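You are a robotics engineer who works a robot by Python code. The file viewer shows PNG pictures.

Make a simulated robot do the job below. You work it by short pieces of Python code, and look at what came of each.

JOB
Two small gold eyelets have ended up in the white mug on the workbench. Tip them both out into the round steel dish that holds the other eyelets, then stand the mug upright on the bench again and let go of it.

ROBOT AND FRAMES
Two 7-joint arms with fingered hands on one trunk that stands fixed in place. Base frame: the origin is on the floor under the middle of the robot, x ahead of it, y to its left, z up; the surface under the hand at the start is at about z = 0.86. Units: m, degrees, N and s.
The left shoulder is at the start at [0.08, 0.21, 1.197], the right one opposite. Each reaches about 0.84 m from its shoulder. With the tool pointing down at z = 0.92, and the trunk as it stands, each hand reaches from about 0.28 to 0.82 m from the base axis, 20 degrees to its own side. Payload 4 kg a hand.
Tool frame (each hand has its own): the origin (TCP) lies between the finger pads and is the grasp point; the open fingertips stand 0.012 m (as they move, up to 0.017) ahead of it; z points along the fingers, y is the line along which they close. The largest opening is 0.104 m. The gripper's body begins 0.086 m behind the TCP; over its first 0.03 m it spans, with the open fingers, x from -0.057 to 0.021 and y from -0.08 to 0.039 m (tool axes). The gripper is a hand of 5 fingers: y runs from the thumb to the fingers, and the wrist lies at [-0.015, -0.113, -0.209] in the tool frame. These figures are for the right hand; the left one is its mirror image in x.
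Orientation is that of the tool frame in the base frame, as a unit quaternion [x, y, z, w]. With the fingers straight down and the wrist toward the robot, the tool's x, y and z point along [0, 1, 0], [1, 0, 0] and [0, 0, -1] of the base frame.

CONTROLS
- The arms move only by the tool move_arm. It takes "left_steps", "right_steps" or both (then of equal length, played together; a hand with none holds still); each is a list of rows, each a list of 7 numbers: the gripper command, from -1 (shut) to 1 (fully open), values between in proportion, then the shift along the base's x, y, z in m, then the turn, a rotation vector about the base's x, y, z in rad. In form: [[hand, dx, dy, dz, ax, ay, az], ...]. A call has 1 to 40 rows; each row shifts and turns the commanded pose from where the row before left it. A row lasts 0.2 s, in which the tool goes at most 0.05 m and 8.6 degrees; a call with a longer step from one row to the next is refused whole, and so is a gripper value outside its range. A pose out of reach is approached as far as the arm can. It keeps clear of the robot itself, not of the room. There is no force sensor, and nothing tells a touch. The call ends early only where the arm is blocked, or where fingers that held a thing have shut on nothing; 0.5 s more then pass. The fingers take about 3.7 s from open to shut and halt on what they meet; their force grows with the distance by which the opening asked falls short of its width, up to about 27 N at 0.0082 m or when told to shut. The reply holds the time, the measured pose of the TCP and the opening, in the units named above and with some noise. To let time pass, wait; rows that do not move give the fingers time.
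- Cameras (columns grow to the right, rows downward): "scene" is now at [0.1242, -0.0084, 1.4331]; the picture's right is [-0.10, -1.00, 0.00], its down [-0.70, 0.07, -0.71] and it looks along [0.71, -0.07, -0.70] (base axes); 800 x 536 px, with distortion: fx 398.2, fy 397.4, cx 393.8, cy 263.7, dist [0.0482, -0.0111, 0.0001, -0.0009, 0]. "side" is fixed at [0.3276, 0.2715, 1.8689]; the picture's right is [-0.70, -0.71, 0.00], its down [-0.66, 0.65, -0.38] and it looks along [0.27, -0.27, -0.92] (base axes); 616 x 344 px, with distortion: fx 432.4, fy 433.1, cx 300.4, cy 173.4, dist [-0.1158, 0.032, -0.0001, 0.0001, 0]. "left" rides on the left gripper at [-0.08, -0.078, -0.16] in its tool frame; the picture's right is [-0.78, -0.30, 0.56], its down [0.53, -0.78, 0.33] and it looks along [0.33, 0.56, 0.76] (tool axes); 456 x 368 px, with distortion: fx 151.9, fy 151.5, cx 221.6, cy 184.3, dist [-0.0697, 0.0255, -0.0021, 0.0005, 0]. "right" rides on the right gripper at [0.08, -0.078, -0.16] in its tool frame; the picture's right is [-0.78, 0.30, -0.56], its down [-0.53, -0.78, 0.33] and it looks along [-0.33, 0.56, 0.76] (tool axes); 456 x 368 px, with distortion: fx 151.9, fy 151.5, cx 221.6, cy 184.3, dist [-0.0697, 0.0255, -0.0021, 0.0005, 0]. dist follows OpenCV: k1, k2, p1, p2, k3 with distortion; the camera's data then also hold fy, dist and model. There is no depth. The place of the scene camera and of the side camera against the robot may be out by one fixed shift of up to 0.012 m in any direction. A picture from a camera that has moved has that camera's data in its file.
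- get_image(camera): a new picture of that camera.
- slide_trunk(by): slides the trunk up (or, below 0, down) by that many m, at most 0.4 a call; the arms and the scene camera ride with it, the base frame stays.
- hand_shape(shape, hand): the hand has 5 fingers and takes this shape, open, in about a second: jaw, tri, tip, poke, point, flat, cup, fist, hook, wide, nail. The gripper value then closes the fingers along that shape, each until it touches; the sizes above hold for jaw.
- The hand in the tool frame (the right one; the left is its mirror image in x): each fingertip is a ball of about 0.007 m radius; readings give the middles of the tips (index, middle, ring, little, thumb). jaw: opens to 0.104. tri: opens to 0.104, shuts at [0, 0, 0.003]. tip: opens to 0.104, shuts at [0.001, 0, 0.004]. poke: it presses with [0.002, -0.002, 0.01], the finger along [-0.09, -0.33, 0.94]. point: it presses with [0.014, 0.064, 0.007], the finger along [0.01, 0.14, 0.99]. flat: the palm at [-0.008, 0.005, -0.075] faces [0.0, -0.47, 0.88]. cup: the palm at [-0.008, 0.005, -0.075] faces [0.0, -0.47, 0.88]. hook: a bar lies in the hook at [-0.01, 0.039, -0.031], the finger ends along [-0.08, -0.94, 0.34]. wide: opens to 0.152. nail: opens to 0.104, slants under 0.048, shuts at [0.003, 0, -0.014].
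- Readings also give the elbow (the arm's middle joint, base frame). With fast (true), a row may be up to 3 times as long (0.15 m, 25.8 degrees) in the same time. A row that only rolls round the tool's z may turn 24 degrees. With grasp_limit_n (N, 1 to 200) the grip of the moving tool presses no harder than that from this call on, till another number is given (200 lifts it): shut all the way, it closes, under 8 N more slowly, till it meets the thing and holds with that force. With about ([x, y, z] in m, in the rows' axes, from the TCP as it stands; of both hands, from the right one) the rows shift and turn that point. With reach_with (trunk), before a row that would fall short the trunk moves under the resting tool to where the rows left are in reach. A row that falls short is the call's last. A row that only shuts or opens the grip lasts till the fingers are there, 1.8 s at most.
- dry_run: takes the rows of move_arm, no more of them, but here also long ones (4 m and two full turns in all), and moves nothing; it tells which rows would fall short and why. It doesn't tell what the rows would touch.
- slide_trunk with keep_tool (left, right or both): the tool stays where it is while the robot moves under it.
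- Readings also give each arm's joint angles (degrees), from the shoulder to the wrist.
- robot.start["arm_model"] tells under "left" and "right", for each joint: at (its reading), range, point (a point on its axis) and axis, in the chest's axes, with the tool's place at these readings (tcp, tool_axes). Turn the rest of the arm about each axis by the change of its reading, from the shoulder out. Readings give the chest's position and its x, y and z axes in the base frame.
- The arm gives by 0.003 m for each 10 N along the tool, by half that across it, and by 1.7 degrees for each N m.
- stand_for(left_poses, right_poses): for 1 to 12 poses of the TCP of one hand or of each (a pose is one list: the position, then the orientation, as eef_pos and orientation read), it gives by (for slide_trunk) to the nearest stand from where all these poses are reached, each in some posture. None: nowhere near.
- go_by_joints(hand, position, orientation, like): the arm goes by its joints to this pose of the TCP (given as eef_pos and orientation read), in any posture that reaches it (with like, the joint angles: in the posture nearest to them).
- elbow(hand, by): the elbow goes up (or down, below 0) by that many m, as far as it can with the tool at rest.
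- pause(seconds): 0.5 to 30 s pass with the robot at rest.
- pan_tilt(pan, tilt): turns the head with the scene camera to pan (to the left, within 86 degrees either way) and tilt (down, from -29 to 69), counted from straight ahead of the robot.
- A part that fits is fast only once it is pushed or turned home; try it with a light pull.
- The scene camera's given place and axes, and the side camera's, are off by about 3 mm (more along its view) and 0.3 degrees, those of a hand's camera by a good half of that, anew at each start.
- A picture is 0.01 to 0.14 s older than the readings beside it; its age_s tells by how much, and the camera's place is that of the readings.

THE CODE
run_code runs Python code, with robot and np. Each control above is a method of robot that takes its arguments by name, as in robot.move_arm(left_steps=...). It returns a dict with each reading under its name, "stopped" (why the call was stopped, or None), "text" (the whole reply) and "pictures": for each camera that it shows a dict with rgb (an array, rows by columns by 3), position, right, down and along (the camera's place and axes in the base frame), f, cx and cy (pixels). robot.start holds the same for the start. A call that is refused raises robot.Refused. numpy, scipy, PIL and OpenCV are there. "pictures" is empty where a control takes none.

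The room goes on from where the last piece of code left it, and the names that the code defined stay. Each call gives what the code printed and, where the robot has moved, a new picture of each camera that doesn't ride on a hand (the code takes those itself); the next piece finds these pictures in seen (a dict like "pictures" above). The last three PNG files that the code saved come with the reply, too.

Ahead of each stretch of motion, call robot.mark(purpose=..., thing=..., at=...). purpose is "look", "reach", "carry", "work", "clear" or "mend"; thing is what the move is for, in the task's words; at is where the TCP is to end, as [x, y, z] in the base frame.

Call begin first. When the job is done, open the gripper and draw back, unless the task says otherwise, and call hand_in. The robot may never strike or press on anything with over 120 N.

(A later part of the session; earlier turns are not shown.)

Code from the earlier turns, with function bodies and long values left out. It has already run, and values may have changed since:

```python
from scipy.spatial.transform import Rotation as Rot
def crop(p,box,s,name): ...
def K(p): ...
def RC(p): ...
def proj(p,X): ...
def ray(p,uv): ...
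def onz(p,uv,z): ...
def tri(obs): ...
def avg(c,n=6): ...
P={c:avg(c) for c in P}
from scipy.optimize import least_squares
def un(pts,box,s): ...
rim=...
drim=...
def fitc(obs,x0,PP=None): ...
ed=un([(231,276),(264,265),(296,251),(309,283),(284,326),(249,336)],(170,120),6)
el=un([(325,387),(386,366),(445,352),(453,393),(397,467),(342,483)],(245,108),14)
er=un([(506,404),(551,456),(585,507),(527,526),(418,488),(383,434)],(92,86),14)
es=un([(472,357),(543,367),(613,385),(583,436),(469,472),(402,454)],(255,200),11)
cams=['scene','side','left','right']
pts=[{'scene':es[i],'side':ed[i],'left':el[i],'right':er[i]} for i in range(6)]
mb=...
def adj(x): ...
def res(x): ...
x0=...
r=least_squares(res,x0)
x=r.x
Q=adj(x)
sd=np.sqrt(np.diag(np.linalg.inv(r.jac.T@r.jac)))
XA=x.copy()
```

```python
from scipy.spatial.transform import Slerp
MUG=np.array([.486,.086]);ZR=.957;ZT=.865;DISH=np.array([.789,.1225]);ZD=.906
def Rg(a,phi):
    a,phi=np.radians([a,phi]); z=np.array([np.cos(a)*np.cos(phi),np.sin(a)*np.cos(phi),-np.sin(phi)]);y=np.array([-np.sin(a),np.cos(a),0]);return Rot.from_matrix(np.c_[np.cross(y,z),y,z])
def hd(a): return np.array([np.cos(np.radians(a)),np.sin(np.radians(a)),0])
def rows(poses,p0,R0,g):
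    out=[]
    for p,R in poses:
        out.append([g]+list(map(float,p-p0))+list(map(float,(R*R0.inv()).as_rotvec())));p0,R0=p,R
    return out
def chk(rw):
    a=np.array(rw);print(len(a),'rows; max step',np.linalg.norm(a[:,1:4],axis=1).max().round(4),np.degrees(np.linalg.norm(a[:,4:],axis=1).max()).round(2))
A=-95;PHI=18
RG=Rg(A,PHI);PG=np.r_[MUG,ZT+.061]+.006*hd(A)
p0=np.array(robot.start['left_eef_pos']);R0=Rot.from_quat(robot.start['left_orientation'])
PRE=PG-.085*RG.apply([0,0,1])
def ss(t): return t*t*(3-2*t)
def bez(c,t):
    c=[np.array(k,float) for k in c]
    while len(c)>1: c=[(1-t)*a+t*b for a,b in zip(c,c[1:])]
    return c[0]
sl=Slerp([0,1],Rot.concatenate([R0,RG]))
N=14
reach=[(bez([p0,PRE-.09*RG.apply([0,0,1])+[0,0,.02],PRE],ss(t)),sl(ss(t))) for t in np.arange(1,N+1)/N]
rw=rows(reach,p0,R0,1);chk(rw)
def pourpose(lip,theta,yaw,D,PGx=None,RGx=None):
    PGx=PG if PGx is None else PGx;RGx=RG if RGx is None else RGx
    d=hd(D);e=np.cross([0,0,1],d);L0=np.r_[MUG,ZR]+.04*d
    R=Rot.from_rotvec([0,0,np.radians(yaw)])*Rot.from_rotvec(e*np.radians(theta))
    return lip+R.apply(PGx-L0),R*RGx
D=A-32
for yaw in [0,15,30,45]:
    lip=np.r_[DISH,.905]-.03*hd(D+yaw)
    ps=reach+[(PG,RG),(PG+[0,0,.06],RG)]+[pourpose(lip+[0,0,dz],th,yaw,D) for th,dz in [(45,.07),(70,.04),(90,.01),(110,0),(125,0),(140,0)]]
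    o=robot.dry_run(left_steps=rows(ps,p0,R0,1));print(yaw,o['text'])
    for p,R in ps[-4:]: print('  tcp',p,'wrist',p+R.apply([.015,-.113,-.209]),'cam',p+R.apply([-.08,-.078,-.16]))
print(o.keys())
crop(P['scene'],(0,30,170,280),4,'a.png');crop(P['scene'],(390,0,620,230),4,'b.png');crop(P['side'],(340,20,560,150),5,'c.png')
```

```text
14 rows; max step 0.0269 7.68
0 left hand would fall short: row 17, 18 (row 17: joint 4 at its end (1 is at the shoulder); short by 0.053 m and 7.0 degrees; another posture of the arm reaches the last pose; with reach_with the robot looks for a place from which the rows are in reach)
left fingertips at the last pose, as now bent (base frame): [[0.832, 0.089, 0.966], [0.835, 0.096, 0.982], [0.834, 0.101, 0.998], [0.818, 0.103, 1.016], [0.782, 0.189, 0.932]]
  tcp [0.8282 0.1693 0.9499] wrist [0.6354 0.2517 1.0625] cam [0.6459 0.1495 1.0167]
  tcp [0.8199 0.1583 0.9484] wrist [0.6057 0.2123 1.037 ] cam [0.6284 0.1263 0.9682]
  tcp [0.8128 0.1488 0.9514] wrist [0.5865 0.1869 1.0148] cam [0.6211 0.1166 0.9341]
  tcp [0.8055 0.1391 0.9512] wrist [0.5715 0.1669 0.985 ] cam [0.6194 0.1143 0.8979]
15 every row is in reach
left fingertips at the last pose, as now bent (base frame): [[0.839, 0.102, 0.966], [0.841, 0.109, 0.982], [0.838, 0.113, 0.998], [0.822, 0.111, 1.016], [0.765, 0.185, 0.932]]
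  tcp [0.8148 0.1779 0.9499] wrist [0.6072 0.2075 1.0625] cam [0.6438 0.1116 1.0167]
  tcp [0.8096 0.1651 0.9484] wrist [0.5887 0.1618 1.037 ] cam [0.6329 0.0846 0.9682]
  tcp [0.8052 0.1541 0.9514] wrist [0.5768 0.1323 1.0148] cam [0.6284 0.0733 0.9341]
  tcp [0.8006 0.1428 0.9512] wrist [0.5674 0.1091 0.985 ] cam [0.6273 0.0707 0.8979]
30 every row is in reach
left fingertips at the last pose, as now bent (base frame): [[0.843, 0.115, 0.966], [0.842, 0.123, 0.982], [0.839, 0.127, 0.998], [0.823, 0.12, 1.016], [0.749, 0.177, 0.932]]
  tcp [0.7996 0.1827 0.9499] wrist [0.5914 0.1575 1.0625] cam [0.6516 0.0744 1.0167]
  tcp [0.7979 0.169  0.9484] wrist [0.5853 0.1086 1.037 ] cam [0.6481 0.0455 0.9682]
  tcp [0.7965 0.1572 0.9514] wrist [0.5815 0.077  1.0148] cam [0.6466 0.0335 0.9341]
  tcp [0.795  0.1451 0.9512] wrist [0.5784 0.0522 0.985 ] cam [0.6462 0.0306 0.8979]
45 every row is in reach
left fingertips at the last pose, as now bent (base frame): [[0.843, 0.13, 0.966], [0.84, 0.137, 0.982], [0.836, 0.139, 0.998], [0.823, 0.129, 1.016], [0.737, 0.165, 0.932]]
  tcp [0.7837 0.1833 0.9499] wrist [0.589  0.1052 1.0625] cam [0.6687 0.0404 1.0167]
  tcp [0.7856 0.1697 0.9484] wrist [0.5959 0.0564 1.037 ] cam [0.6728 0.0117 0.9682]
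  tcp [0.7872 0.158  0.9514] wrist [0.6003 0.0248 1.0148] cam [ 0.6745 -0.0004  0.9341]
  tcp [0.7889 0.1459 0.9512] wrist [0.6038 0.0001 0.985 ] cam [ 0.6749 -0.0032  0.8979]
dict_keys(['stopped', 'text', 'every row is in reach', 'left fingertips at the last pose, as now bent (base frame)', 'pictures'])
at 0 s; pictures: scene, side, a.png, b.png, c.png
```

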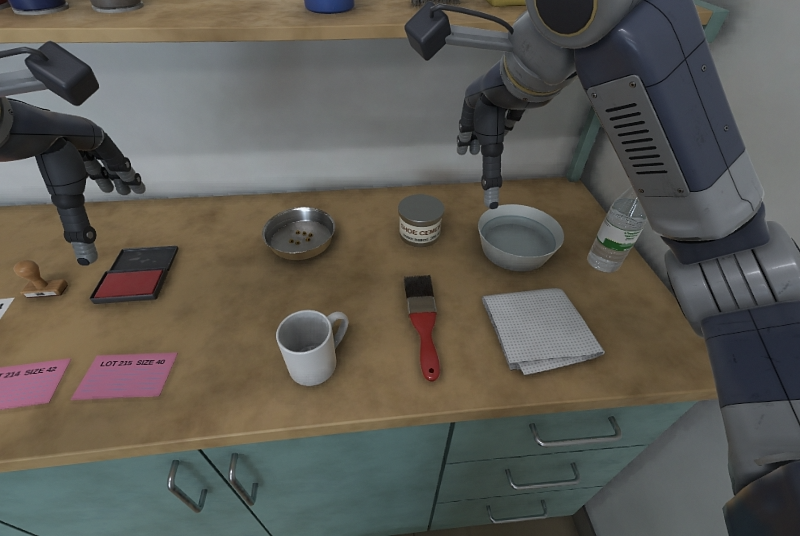

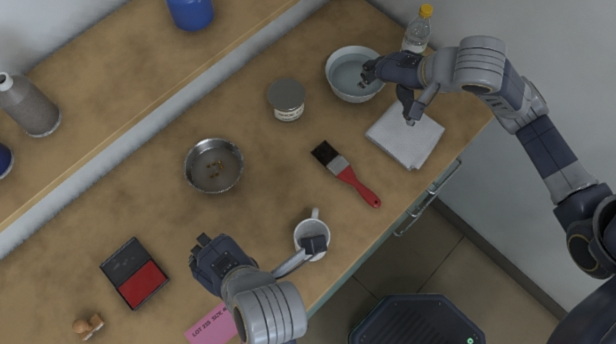

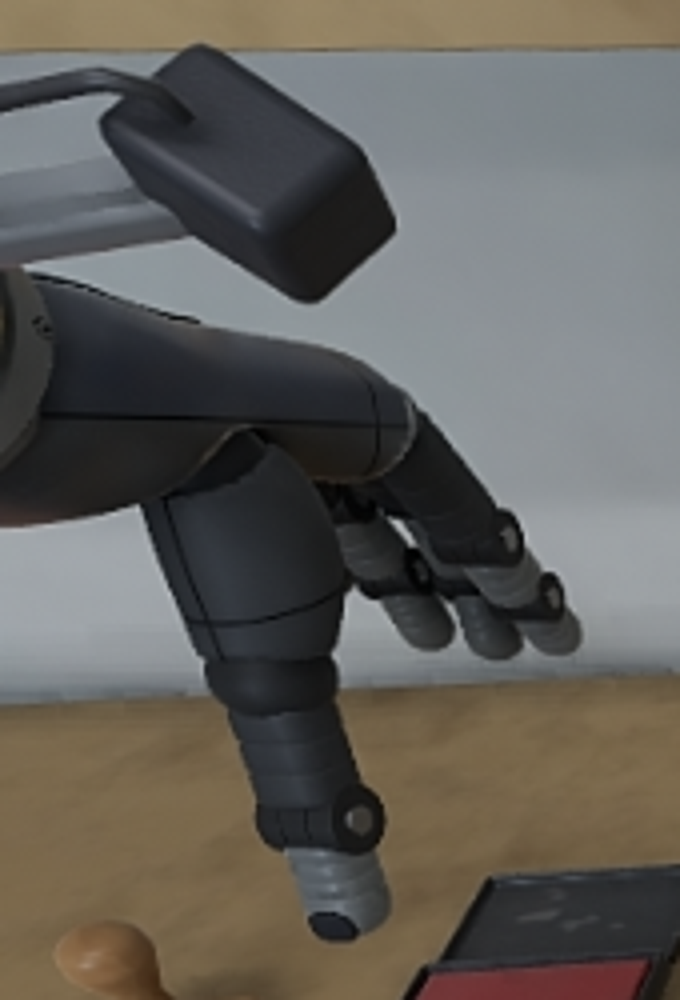

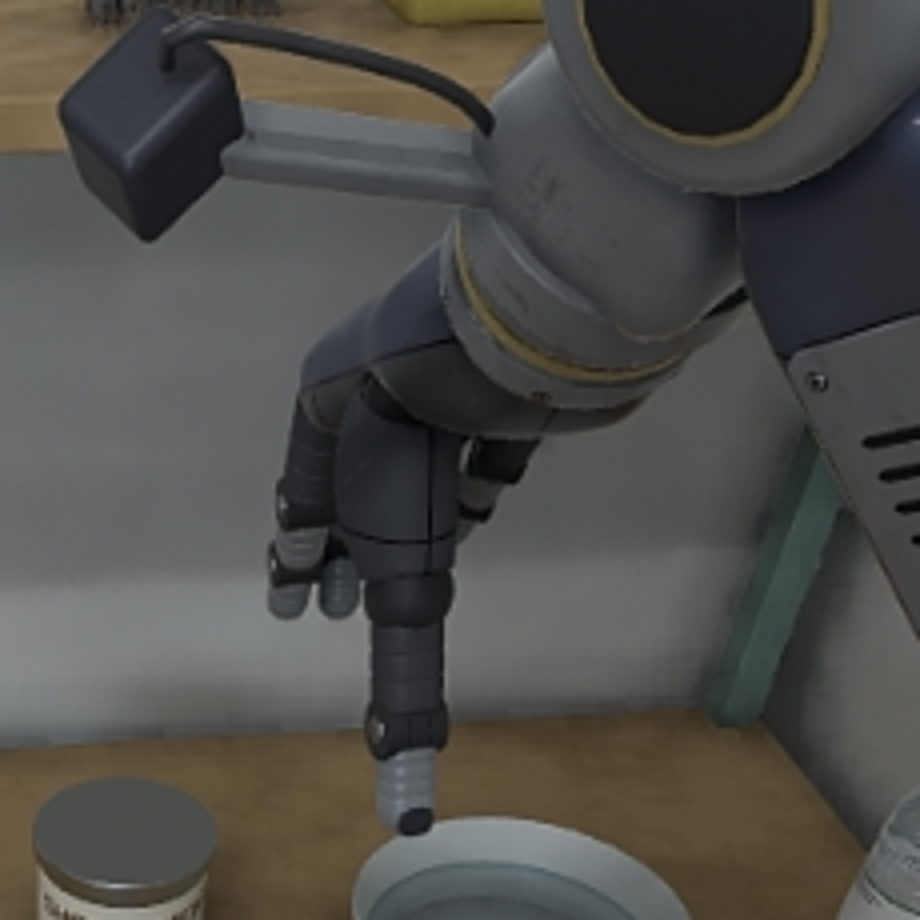

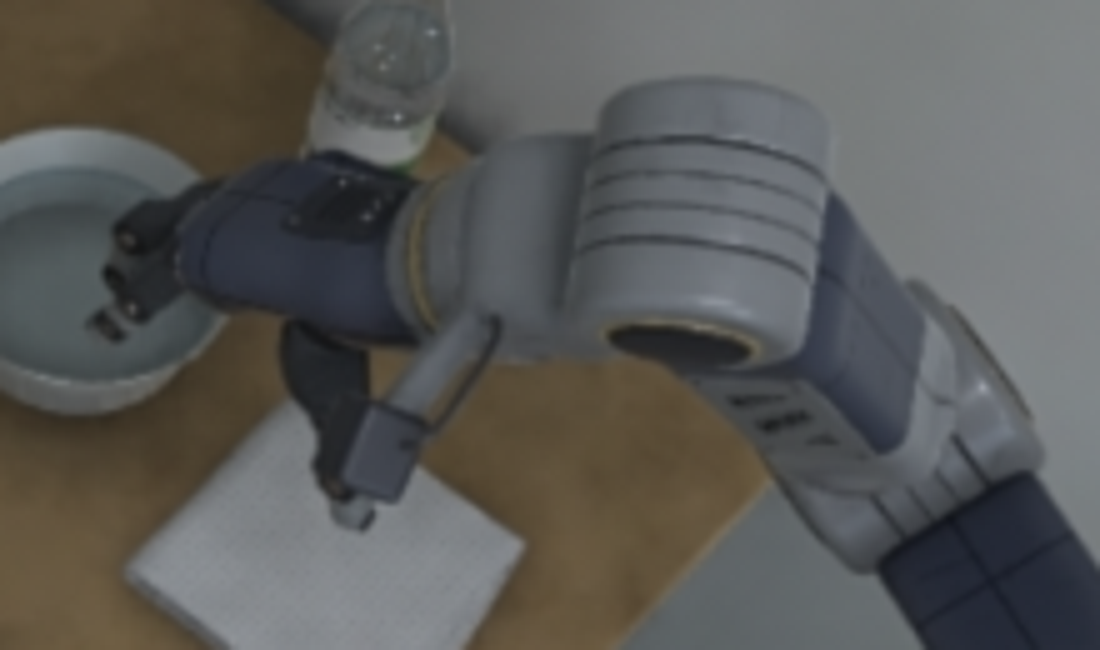

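```python
A=-98;PHI=18;D=-126
RG=Rg(A,PHI);PG=np.r_[MUG,ZT+.061]+.006*hd(A)
PRE=PG-.075*RG.apply([0,0,1])
sl=Slerp([0,1],Rot.concatenate([R0,RG]))
reach=[(bez([p0,PRE-.09*RG.apply([0,0,1])+[0,0,.02],PRE],ss(t)),sl(ss(t))) for t in np.arange(1,N+1)/N]
rw=rows(reach,p0,R0,1);chk(rw)
robot.mark(purpose="reach",thing="white mug",at=PG.tolist())
o=robot.move_arm(left_steps=rw);print(o['text'])
cp,cR=reach[-1]
P1={c:avg(c,4) for c in cams}
def circ(c,z,r,n=60): t=np.linspace(0,2*np.pi,n);return np.c_[c[0]+r*np.cos(t),c[1]+r*np.sin(t),np.full(n,z)]
from PIL import ImageDraw
def over(p,box,s,name,sets):
    im=crop(p,box,s,name);d=ImageDraw.Draw(im)
    for X in sets:
        for u,v in (proj(p,X)+.5-np.array(box[:2]))*s: d.ellipse([u-1.2,v-1.2,u+1.2,v+1.2],fill=(255,0,0))
    im.save(name)
over(P1['left'],(0,0,456,368),3,'a.png',[circ(MUG,ZR,.04),circ(MUG,ZT,.038),circ(DISH,ZD,.075)])
tips=np.array(o['left_eef_pos'])+Rot.from_quat(o['left_orientation']).apply(o['left_fingertips'])
over(P1['side'],(220,180,360,320),7,'b.png',[circ(MUG,ZR,.04),tips])
over(P1['scene'],(150,260,370,420),5,'c.png',[circ(MUG,ZR,.04),tips])
```

```text
14 rows; max step 0.0277 7.7
clock: 3.8
left_eef_pos: [0.4955, 0.15, 0.9508]
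left_orientation: [0.61, 0.532, -0.444, 0.385]
left_grip_width: 0.1038
left_shape: jaw
left_fingertips: [[-0.0062, 0.0581, 0.0027], [0.0111, 0.0581, 0.0037], [0.0275, 0.0601, 0.0002], [0.0426, 0.0561, -0.0197], [0.0, -0.059, 0.002]]
left_joint angles: [55.5, 23.0, -40.2, 85.8, 86.9, -77.9, 6.3]
left_elbow: [0.1269, 0.2999, 0.9133]
right_eef_pos: [0.5328, -0.1519, 1.1809]
right_orientation: [0.707, 0.707, 0.0, -0.001]
right_grip_width: 0.1041
right_shape: jaw
right_fingertips: [[0.0059, 0.058, 0.0028], [-0.0108, 0.0593, 0.0046], [-0.0281, 0.0592, 0.0003], [-0.0438, 0.0572, -0.019], [-0.0003, -0.0588, 0.0021]]
right_joint angles: [25.1, 86.3, -40.5, 91.6, 49.6, -115.4, 39.8]
right_elbow: [0.347, -0.3457, 1.1635]
left joints allow a turn about the tool's z of: [90.0, -150.0]
trunk travel left (down, up): [-0.572, 0.268]
chest position: [0.0027, 0.0001, 1.1974]
chest axes: [[1.0, 0.0, -0.0027], [0.0, 1.0, -0.0002], [0.0027, 0.0002, 1.0]]
head pan, tilt: [-5.6, 44.3]
at 4 s; pictures: scene, side, a.png, b.png, c.png
```

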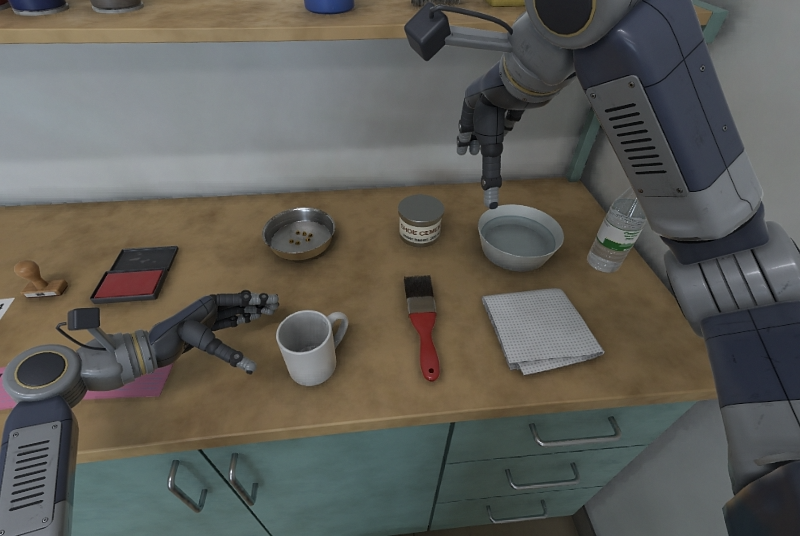

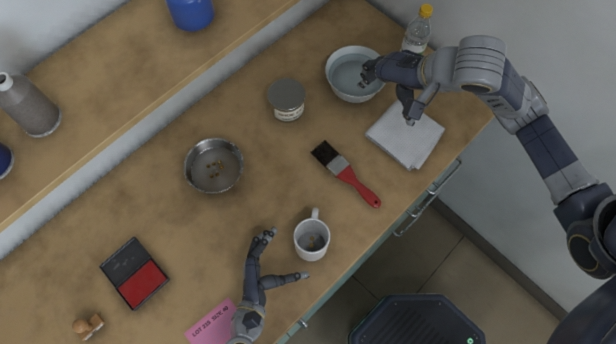

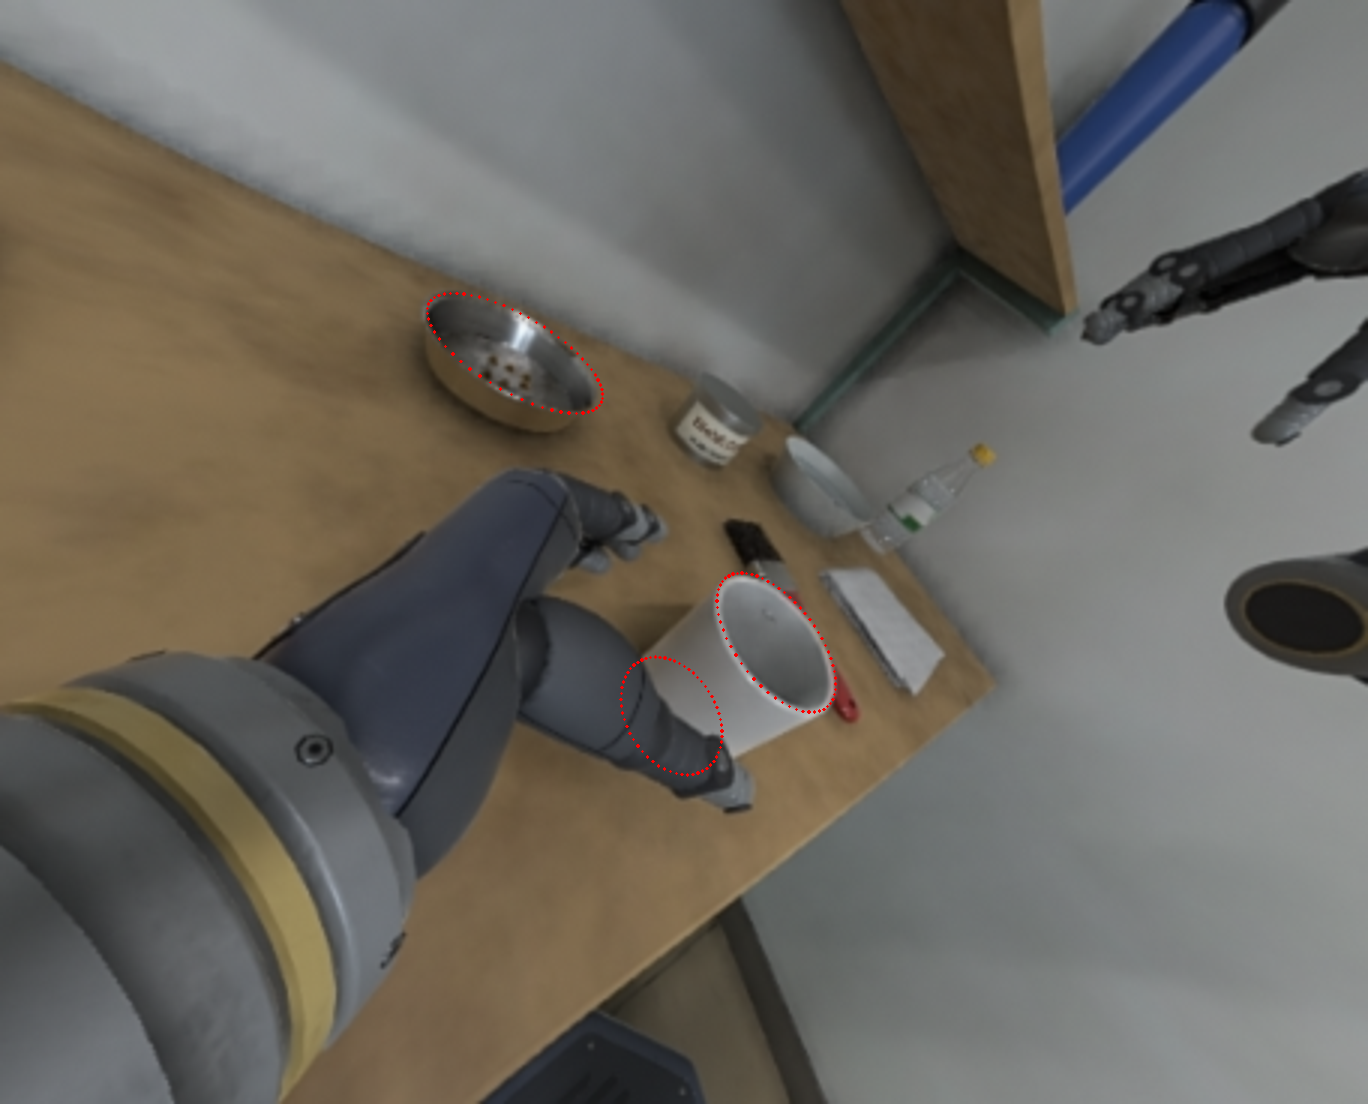

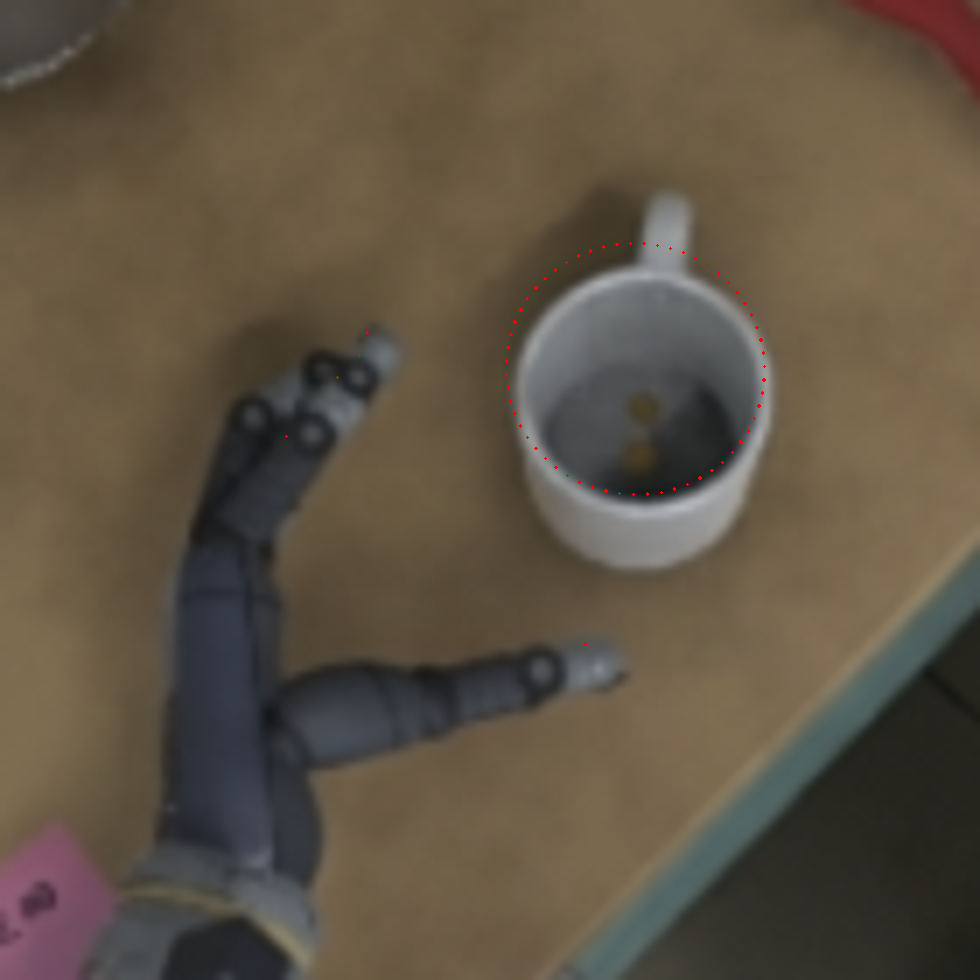

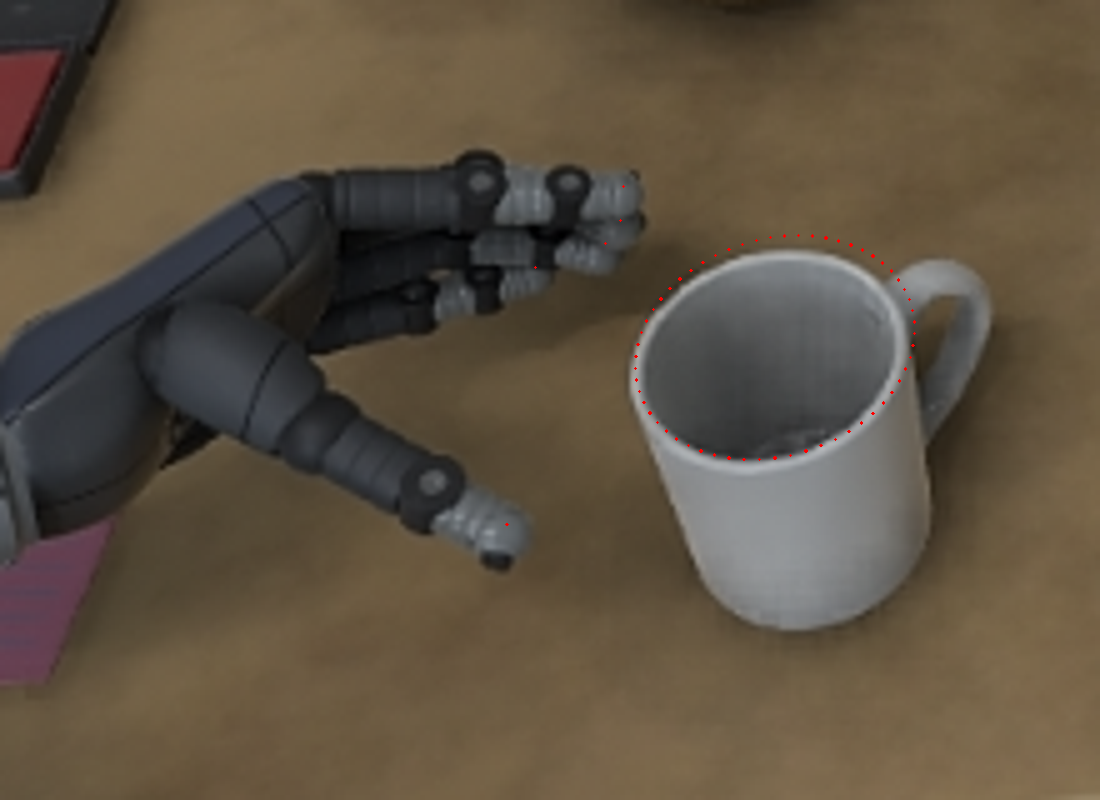

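```python
def cor(p,c):
    i=cams.index(c);q=dict(p);r=Rot.from_rotvec(XA[6*i+3:6*i+6])
    q['position']=p['position']+XA[6*i:6*i+3]+(XA[24:27] if i<2 else 0)
    for k in ['right','down','along']: q[k]=r.apply(p[k])
    return q
S=cor(P1['side'],'side');C=cor(P1['scene'],'scene')
tp=np.array(o['left_eef_pos']);tR=Rot.from_quat(o['left_orientation'])
for n,a,b in [('thumb tip',(598,662),(505,528)),('thumb ip',(541,670),(432,490)),('thumb mcp',(435,700),(322,428)),('idx tip',(380,350),(620,196)),('idx dip',(357,378),(568,190)),('idx pip',(311,432),(480,188))]:
    X,e=tri([(S,un([a],(220,180),7)[0]),(C,un([b],(150,260),5)[0])]);print(n,tR.inv().apply(X-tp),e)
print('brush hole',tri([(C,(431,375)),(S,(376.5,203.5)),(P['right'],((1163-912)/2-.5,513/2-.5)),(P1['left'],(848/3-.5,708/3-.5))]))
print('bench corner',tri([(S,(493,117)),(P['right'],((1421-912)/2-.5,645/2-.5)),(P1['left'],(996/3-.5,685/3-.5))]))
over(P1['left'],(200,170,300,280),9,'a.png',[circ(MUG,ZR,.04),circ(MUG,ZT,.038)])
over(P1['left'],(130,85,215,155),11,'b.png',[circ(DISH,ZD,.075),circ(DISH,ZT,.064),XA[37:55].reshape(-1,3)])
over(C,(250,190,370,400),5,'c.png',[circ(MUG,ZR,.04),circ(MUG,ZT,.038),circ(DISH,ZD,.075),circ(DISH,ZT,.064)])
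```

```text
thumb tip [-0.0072 -0.0591  0.0016] [array([ 0. , -0.5]), array([-0.6,  0.5])]
thumb ip [-0.0126 -0.0536 -0.0183] [array([-0. ,  0.3]), array([ 0.4, -0.3])]
thumb mcp [-0.0138 -0.0432 -0.0509] [array([ 0. , -0.1]), array([-0.1,  0.1])]
idx tip [-0.011   0.0574  0.0029] [array([-0.,  0.]), array([ 0.1, -0. ])]
idx dip [-0.0163  0.0516 -0.0116] [array([-0. ,  0.2]), array([ 0.3, -0.2])]
idx pip [-0.0186  0.0436 -0.0354] [array([-0. ,  0.3]), array([ 0.4, -0.3])]
brush hole (array([ 0.4463, -0.1017,  0.869 ]), [array([0.1, 0.2]), array([-0.6, -0.5]), array([-0.2,  0.4]), array([0.1, 0.2])])
bench corner (array([ 0.3901, -0.5364,  0.8749]), [array([ 2.6, -7.2]), array([-7.4,  0.7]), array([ 0.6, -0.7])])
at 4 s; pictures: a.png, b.png, c.png
```

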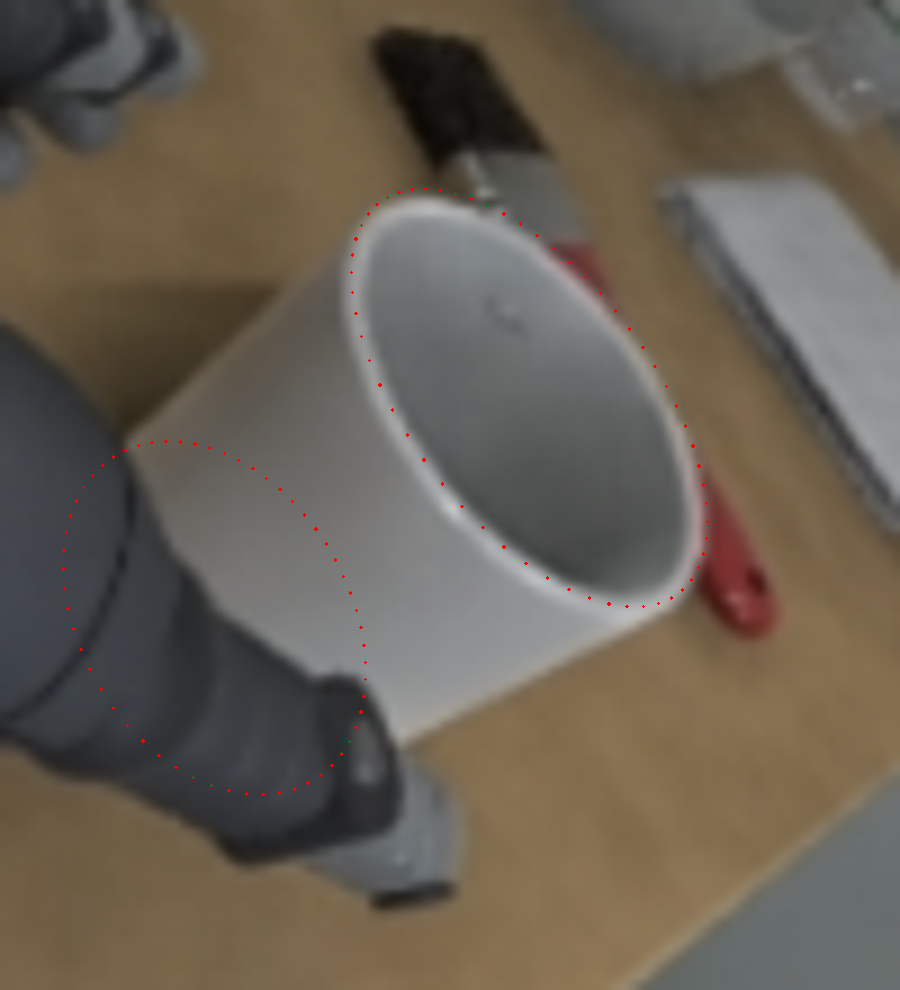

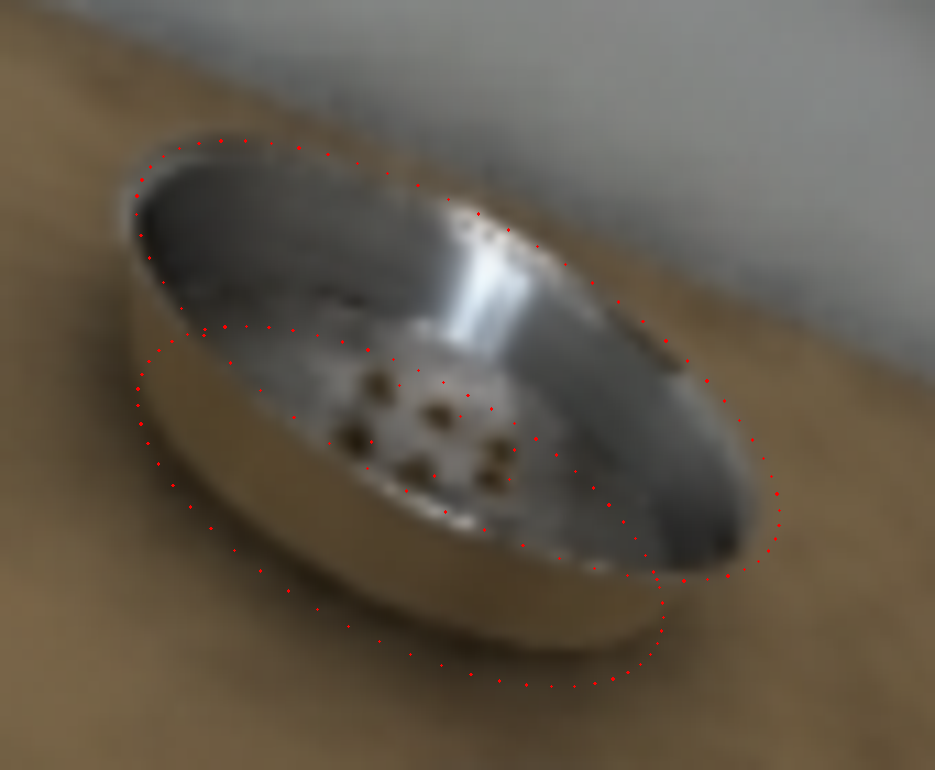

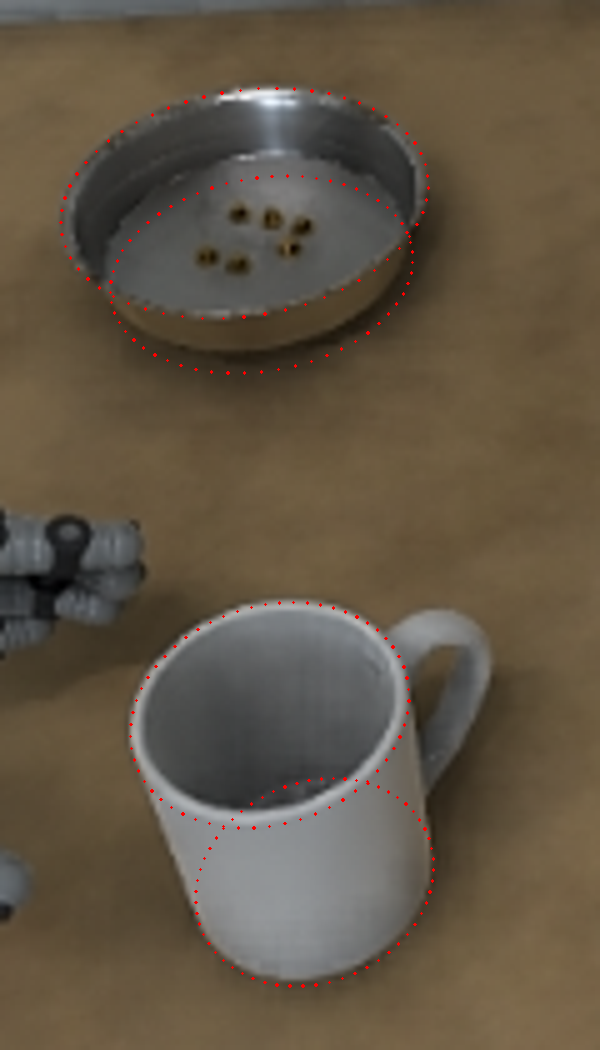

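```python
MUG=np.array([.4855,.0863]);ZR=.957
PG=np.r_[MUG,.922]+.001*hd(A)
ps=[(cp+(PG-cp)*ss(t),RG) for t in np.arange(1,8)/7]
rw=rows(ps,cp,cR,1)+[[-1,0,0,0,0,0,0]];chk(rw)
robot.mark(purpose="reach",thing="white mug",at=PG.tolist())
o=robot.move_arm(left_steps=rw);print(o['text']);cp,cR=ps[-1]
P2={c:avg(c,3) for c in cams}
over(P2['left'],(130,100,330,300),5,'a.png',[circ(MUG,ZR,.04)])
over(cor(P2['side'],'side'),(240,180,360,300),8,'b.png',[circ(MUG,ZR,.04)])
over(cor(P2['scene'],'scene'),(200,280,370,420),6,'c.png',[circ(MUG,ZR,.04)])
```

```text
8 rows; max step 0.0152 0.0
clock: 7.4
left_eef_pos: [0.4848, 0.0851, 0.9233]
left_orientation: [0.61, 0.532, -0.444, 0.385]
left_grip_width: 0.0698
left_shape: jaw
left_fingertips: [[-0.0049, 0.043, 0.0039], [0.0113, 0.0436, 0.0048], [0.0273, 0.0437, 0.0003], [0.0429, 0.0407, -0.0134], [-0.0011, -0.0429, 0.0029]]
left_joint angles: [51.1, 15.0, -42.8, 89.1, 81.1, -70.8, 5.3]
left_elbow: [0.1098, 0.2674, 0.9046]
right_eef_pos: [0.5321, -0.1521, 1.1813]
right_orientation: [0.707, 0.707, 0.0, -0.001]
right_grip_width: 0.1041
right_shape: jaw
right_fingertips: [[0.0059, 0.058, 0.0028], [-0.0108, 0.0593, 0.0046], [-0.0281, 0.0592, 0.0003], [-0.0438, 0.0572, -0.019], [-0.0003, -0.0588, 0.0021]]
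right_joint angles: [25.1, 86.3, -40.5, 91.6, 49.7, -115.5, 39.9]
right_elbow: [0.347, -0.3457, 1.1635]
left joints allow a turn about the tool's z of: [100.0, -170.0]
trunk travel left (down, up): [-0.572, 0.268]
chest position: [0.002, -0.0004, 1.1966]
chest axes: [[1.0, 0.0, -0.0024], [0.0, 1.0, 0.0001], [0.0024, -0.0001, 1.0]]
head pan, tilt: [-5.6, 44.3]
at 7 s; pictures: scene, side, a.png, b.png, c.png
```

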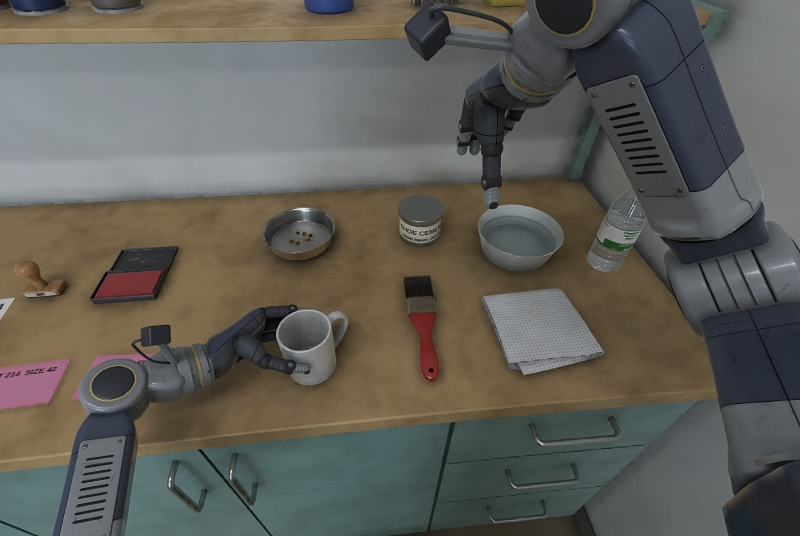

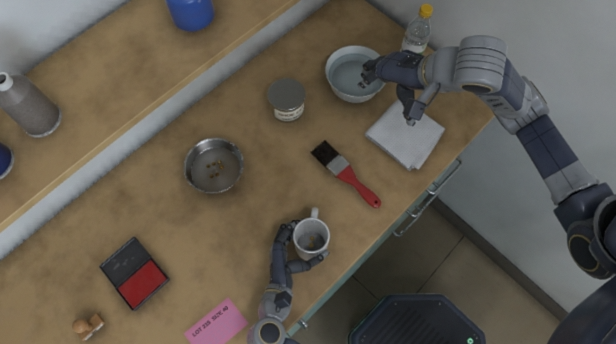

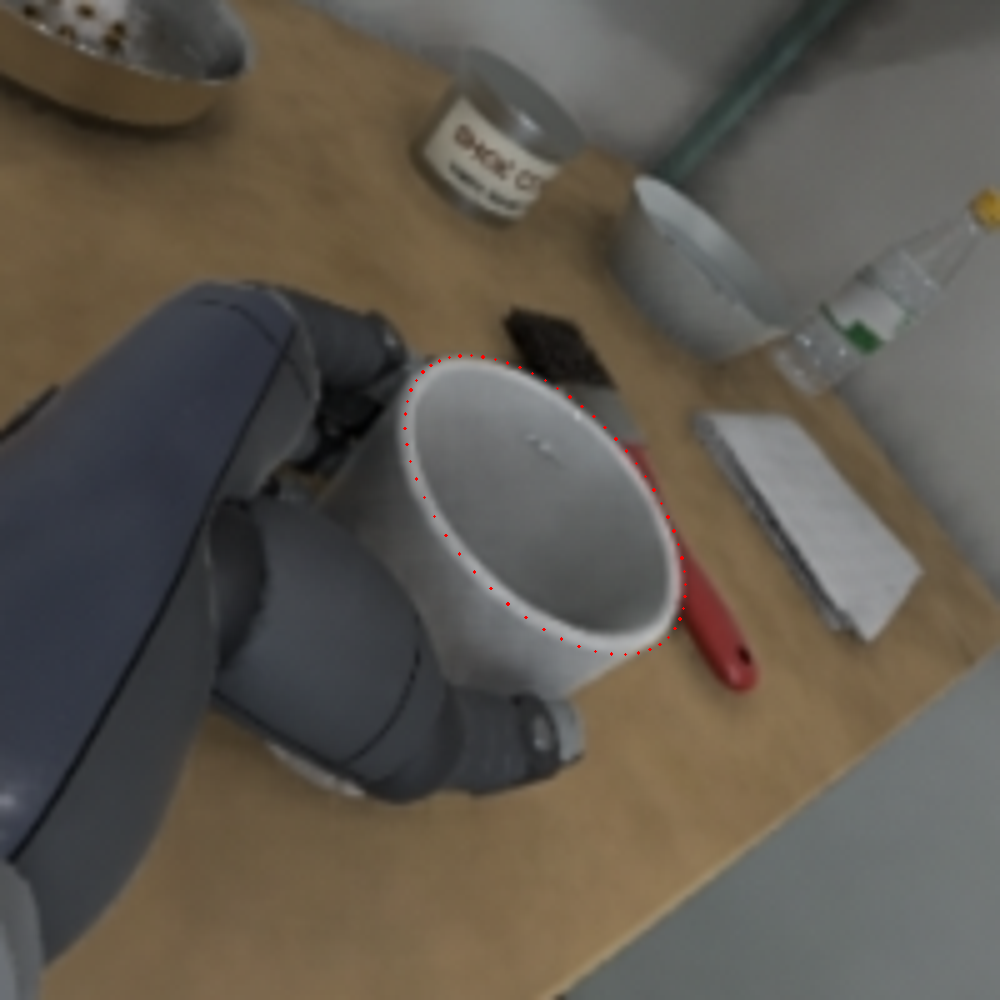

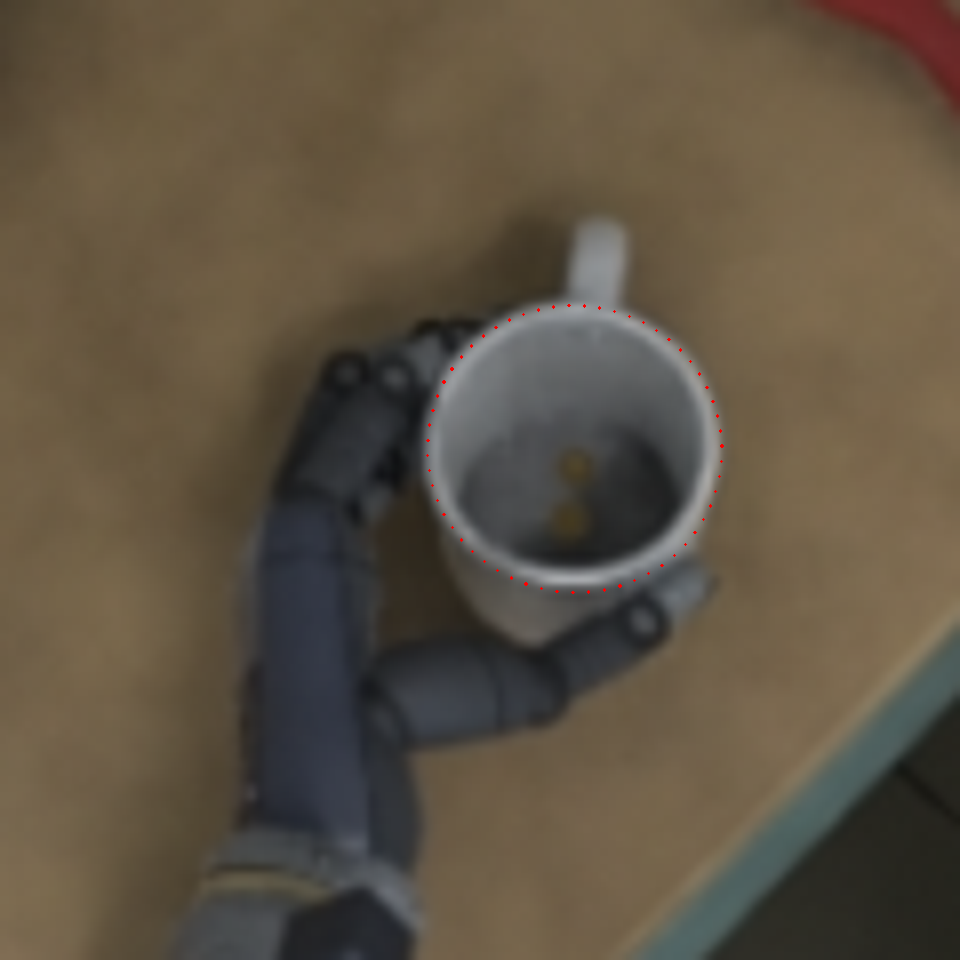

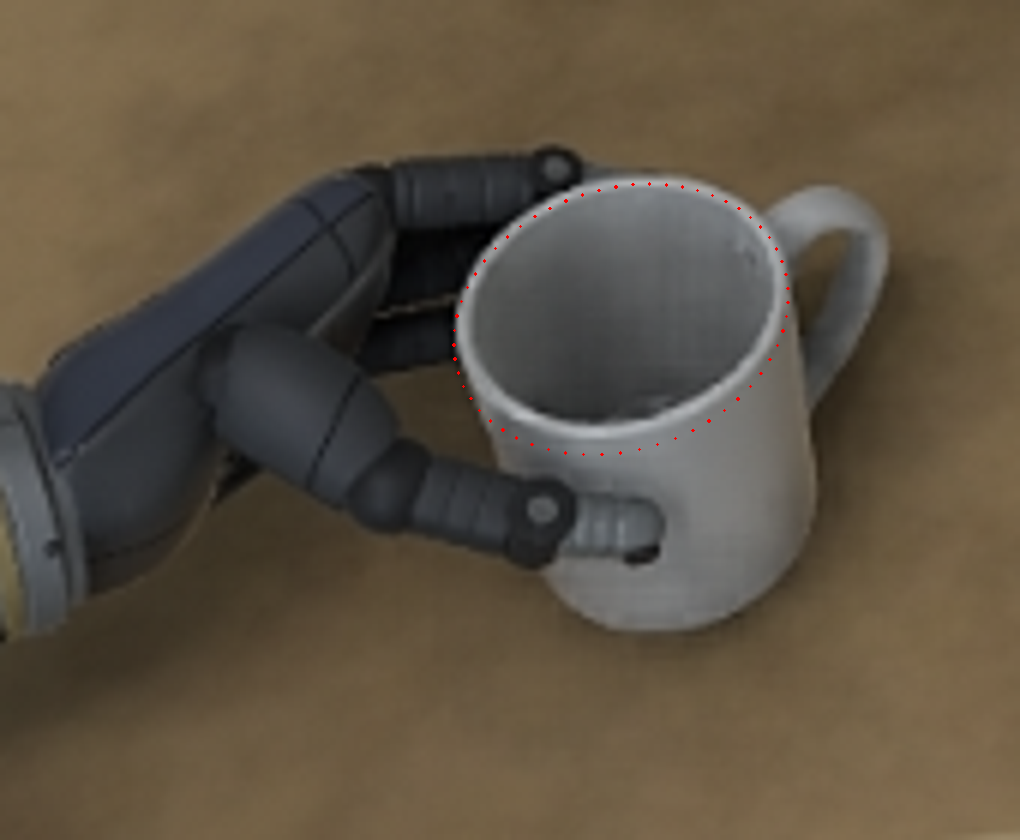

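```python
from scipy.ndimage import map_coordinates
def ring(c,n,r,m=48):
    n=n/np.linalg.norm(n);a=np.cross(n,[1,0.1,0.05]);a/=np.linalg.norm(a);b=np.cross(n,a);t=np.linspace(0,2*np.pi,m,endpoint=False)
    return c+r*(np.outer(np.cos(t),a)+np.outer(np.sin(t),b))
def ridge(p,X,w=3.5):
    g=np.asarray(p['rgb'],float).min(2);uv=proj(p,X);t=np.roll(uv,-1,0)-np.roll(uv,1,0);nn=np.c_[t[:,1],-t[:,0]];nn/=np.linalg.norm(nn,axis=1)[:,None]
    s=np.linspace(-w,w,57);out=[]
    for q,m in zip(uv,nn):
        f=lambda k: map_coordinates(g,[q[1]+(s+k)*m[1],q[0]+(s+k)*m[0]],order=1)
        v=f(0)-.5*(f(1.6)+f(-1.6));i=v.argmax()
        if v[i]>8 and 0<i<56: out.append(q+s[i]*m)
    return np.array(out)
def fitrim(views,c0,n0,r0=.038):
    n0=np.array(n0,float);a=np.cross(n0,[1,.1,.05]);a/=np.linalg.norm(a);b=np.cross(n0,a);x=np.r_[c0,0,0,r0]
    nv=lambda x:(n0+x[3]*a+x[4]*b)/np.linalg.norm(n0+x[3]*a+x[4]*b)
    for w in [4,2.5]:
        obs=[(p,ridge(p,ring(x[:3],nv(x),x[5]),w)) for p in views]
        def res(x):
            r=[]
            for p,uv in obs:
                m=proj(p,ring(x[:3],nv(x),x[5],200));t=np.roll(m,-1,0)-np.roll(m,1,0);nn=np.c_[t[:,1],-t[:,0]];nn/=np.linalg.norm(nn,axis=1)[:,None]
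                i=np.linalg.norm(uv[:,None]-m[None],axis=2).argmin(1);r+=list(((uv-m[i])*nn[i]).sum(1))
            return np.array(r)
        rr=least_squares(res,x,loss='soft_l1',f_scale=.4);x=rr.x
    return x[:3],nv(x),x[5],np.std(rr.fun)
F1=fitrim([P1['left'],cor(P1['side'],'side'),cor(P1['scene'],'scene'),cor(P1['right'],'right')],np.r_[MUG,ZR],[0,0,1.]);print(F1)
F2=fitrim([P2['left'],cor(P2['side'],'side'),cor(P2['scene'],'scene'),cor(P2['right'],'right')],np.r_[MUG,ZR],[0,0,1.]);print(F2)
DISH=np.array([.790,.123]);ZD=.907
L0=np.r_[MUG,ZR]+.04*hd(D)
def carry(YAW,th1=62,N=16):
    lip=np.r_[DISH,.965]-.03*hd(D+YAW)
    ps=[]
    for t in np.arange(1,N+1)/N:
        s=ss(t);k=ss(np.clip((t-.25)/.75,0,1))
        ps.append(pourpose(bez([L0,L0+[0,0,.10],(L0+lip)/2+[0,0,.08],lip],s) if False else bez([L0,L0+[0,0,.06],L0+[0,0,.12],lip+[-.06,0,.05],lip],s),th1*k,YAW*ss(np.clip((t-.15)/.8,0,1)),D))
    return ps
for YAW in [24,30]:
    lip=np.r_[DISH,0]-.03*hd(D+YAW)
    ps=carry(YAW);chk(rows(ps,cp,cR,-1))
    ps2=[pourpose(lip+[0,0,z],th,YAW,D) for th,z in [(75,.945),(90,.922),(110,.908),(125,.905),(135,.91)]]
    print(robot.dry_run(left_steps=rows(ps+ps2,cp,cR,-1))['text'])
# clearance model
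th=np.linspace(0,2*np.pi,48)
body=np.vstack([circ(MUG,z,.04,48) for z in np.linspace(.864,ZR+.002,20)])
hp=np.array([np.r_[MUG,z]+r*hd(-52)+s*hd(38) for r,z in [(.05,.946),(.06,.946),(.07,.94),(.076,.93),(.076,.915),(.07,.9),(.06,.888),(.045,.88)] for s in (-.008,.008)])
model=RG.inv().apply(np.vstack([body,hp])-PG)
hand=np.array([[0,-.043,.003,.009],[0,-.048,-.018,.011],[0,-.045,-.05,.013],[0,-.035,-.075,.02],[-.085,-.087,-.172,.028],[.015,-.113,-.209,.06],[.043,.041,-.013,.009]])
def clr(p,R):
    X=p+R.apply(model);H=p+R.apply(hand[:,:3]);dr=circ(DISH,ZD-.002,.073,200)
    return np.array([np.linalg.norm(X[:,None]-dr[None],axis=2).min()-.002,(np.linalg.norm(H[:,None]-dr[None],axis=2).min(1)-hand[:,3]).min()-.002,X[:,2].min(),(H[:,2]-hand[:,3]).min()])
for p,R in ps+ps2: print(p,clr(p,R))
```

```text
(array([0.4856, 0.0868, 0.9565]), array([0.0038, 0.0078, 1.    ]), np.float64(0.03789840414078432), np.float64(0.6329481949946391))
(array([0.487 , 0.0868, 0.9566]), array([0.0206, 0.0015, 0.9998]), np.float64(0.037913664772735445), np.float64(0.6901588434663584))
16 rows; max step 0.0511 8.16
every row is in reach
left fingertips at the last pose, as now bent (base frame): [[0.832, 0.128, 0.972], [0.832, 0.135, 0.986], [0.829, 0.141, 1.002], [0.818, 0.141, 1.019], [0.764, 0.172, 0.948]]
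16 rows; max step 0.05 8.42
every row is in reach
left fingertips at the last pose, as now bent (base frame): [[0.832, 0.132, 0.972], [0.831, 0.139, 0.986], [0.827, 0.145, 1.002], [0.817, 0.144, 1.019], [0.759, 0.169, 0.948]]
[0.4854 0.0853 0.9247] [0.1917 0.1779 0.8667 0.8788]
[0.4854 0.0853 0.9323] [0.1916 0.1773 0.8743 0.8864]
[0.4861 0.0857 0.9438] [0.191  0.1764 0.8858 0.8979]
[0.4883 0.0872 0.9578] [0.1886 0.1751 0.8998 0.9119]
[0.4953 0.0913 0.9732] [0.1808 0.1703 0.9143 0.9282]
[0.5102 0.0994 0.9883] [0.1654 0.1599 0.9273 0.9459]
[0.5351 0.1118 1.0009] [0.1419 0.1438 0.9371 0.9626]
[0.57   0.1279 1.0092] [0.1121 0.1247 0.9427 0.9764]
[0.6128 0.1463 1.0125] [0.0805 0.1081 0.9438 0.9863]
[0.6593 0.1647 1.0112] [0.0537 0.0991 0.9414 0.9897]
[0.704  0.1808 1.0064] [0.0371 0.0955 0.9368 0.9825]
[0.7418 0.1925 0.9999] [0.0303 0.0738 0.9315 0.9739]
[0.7696 0.1994 0.9932] [0.0311 0.0608 0.9269 0.9657]
[0.787  0.202  0.9878] [0.0318 0.0529 0.9237 0.9592]
[0.796  0.2021 0.9843] [0.0313 0.0484 0.9219 0.955 ]
[0.7988 0.2018 0.9831] [0.0309 0.0469 0.9214 0.9536]
[0.7982 0.1965 0.9737] [0.0256 0.0358 0.921  0.9426]
[0.7973 0.1876 0.9611] [0.0151 0.0225 0.9221 0.9294]
[0.7956 0.1722 0.9567] [0.0156 0.02   0.9074 0.9267]
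[0.7943 0.159  0.9571] [0.0185 0.0249 0.9039 0.9181]
[0.7933 0.1499 0.9624] [0.0242 0.034  0.9086 0.8965]
at 7 s; pictures: scene, side
```

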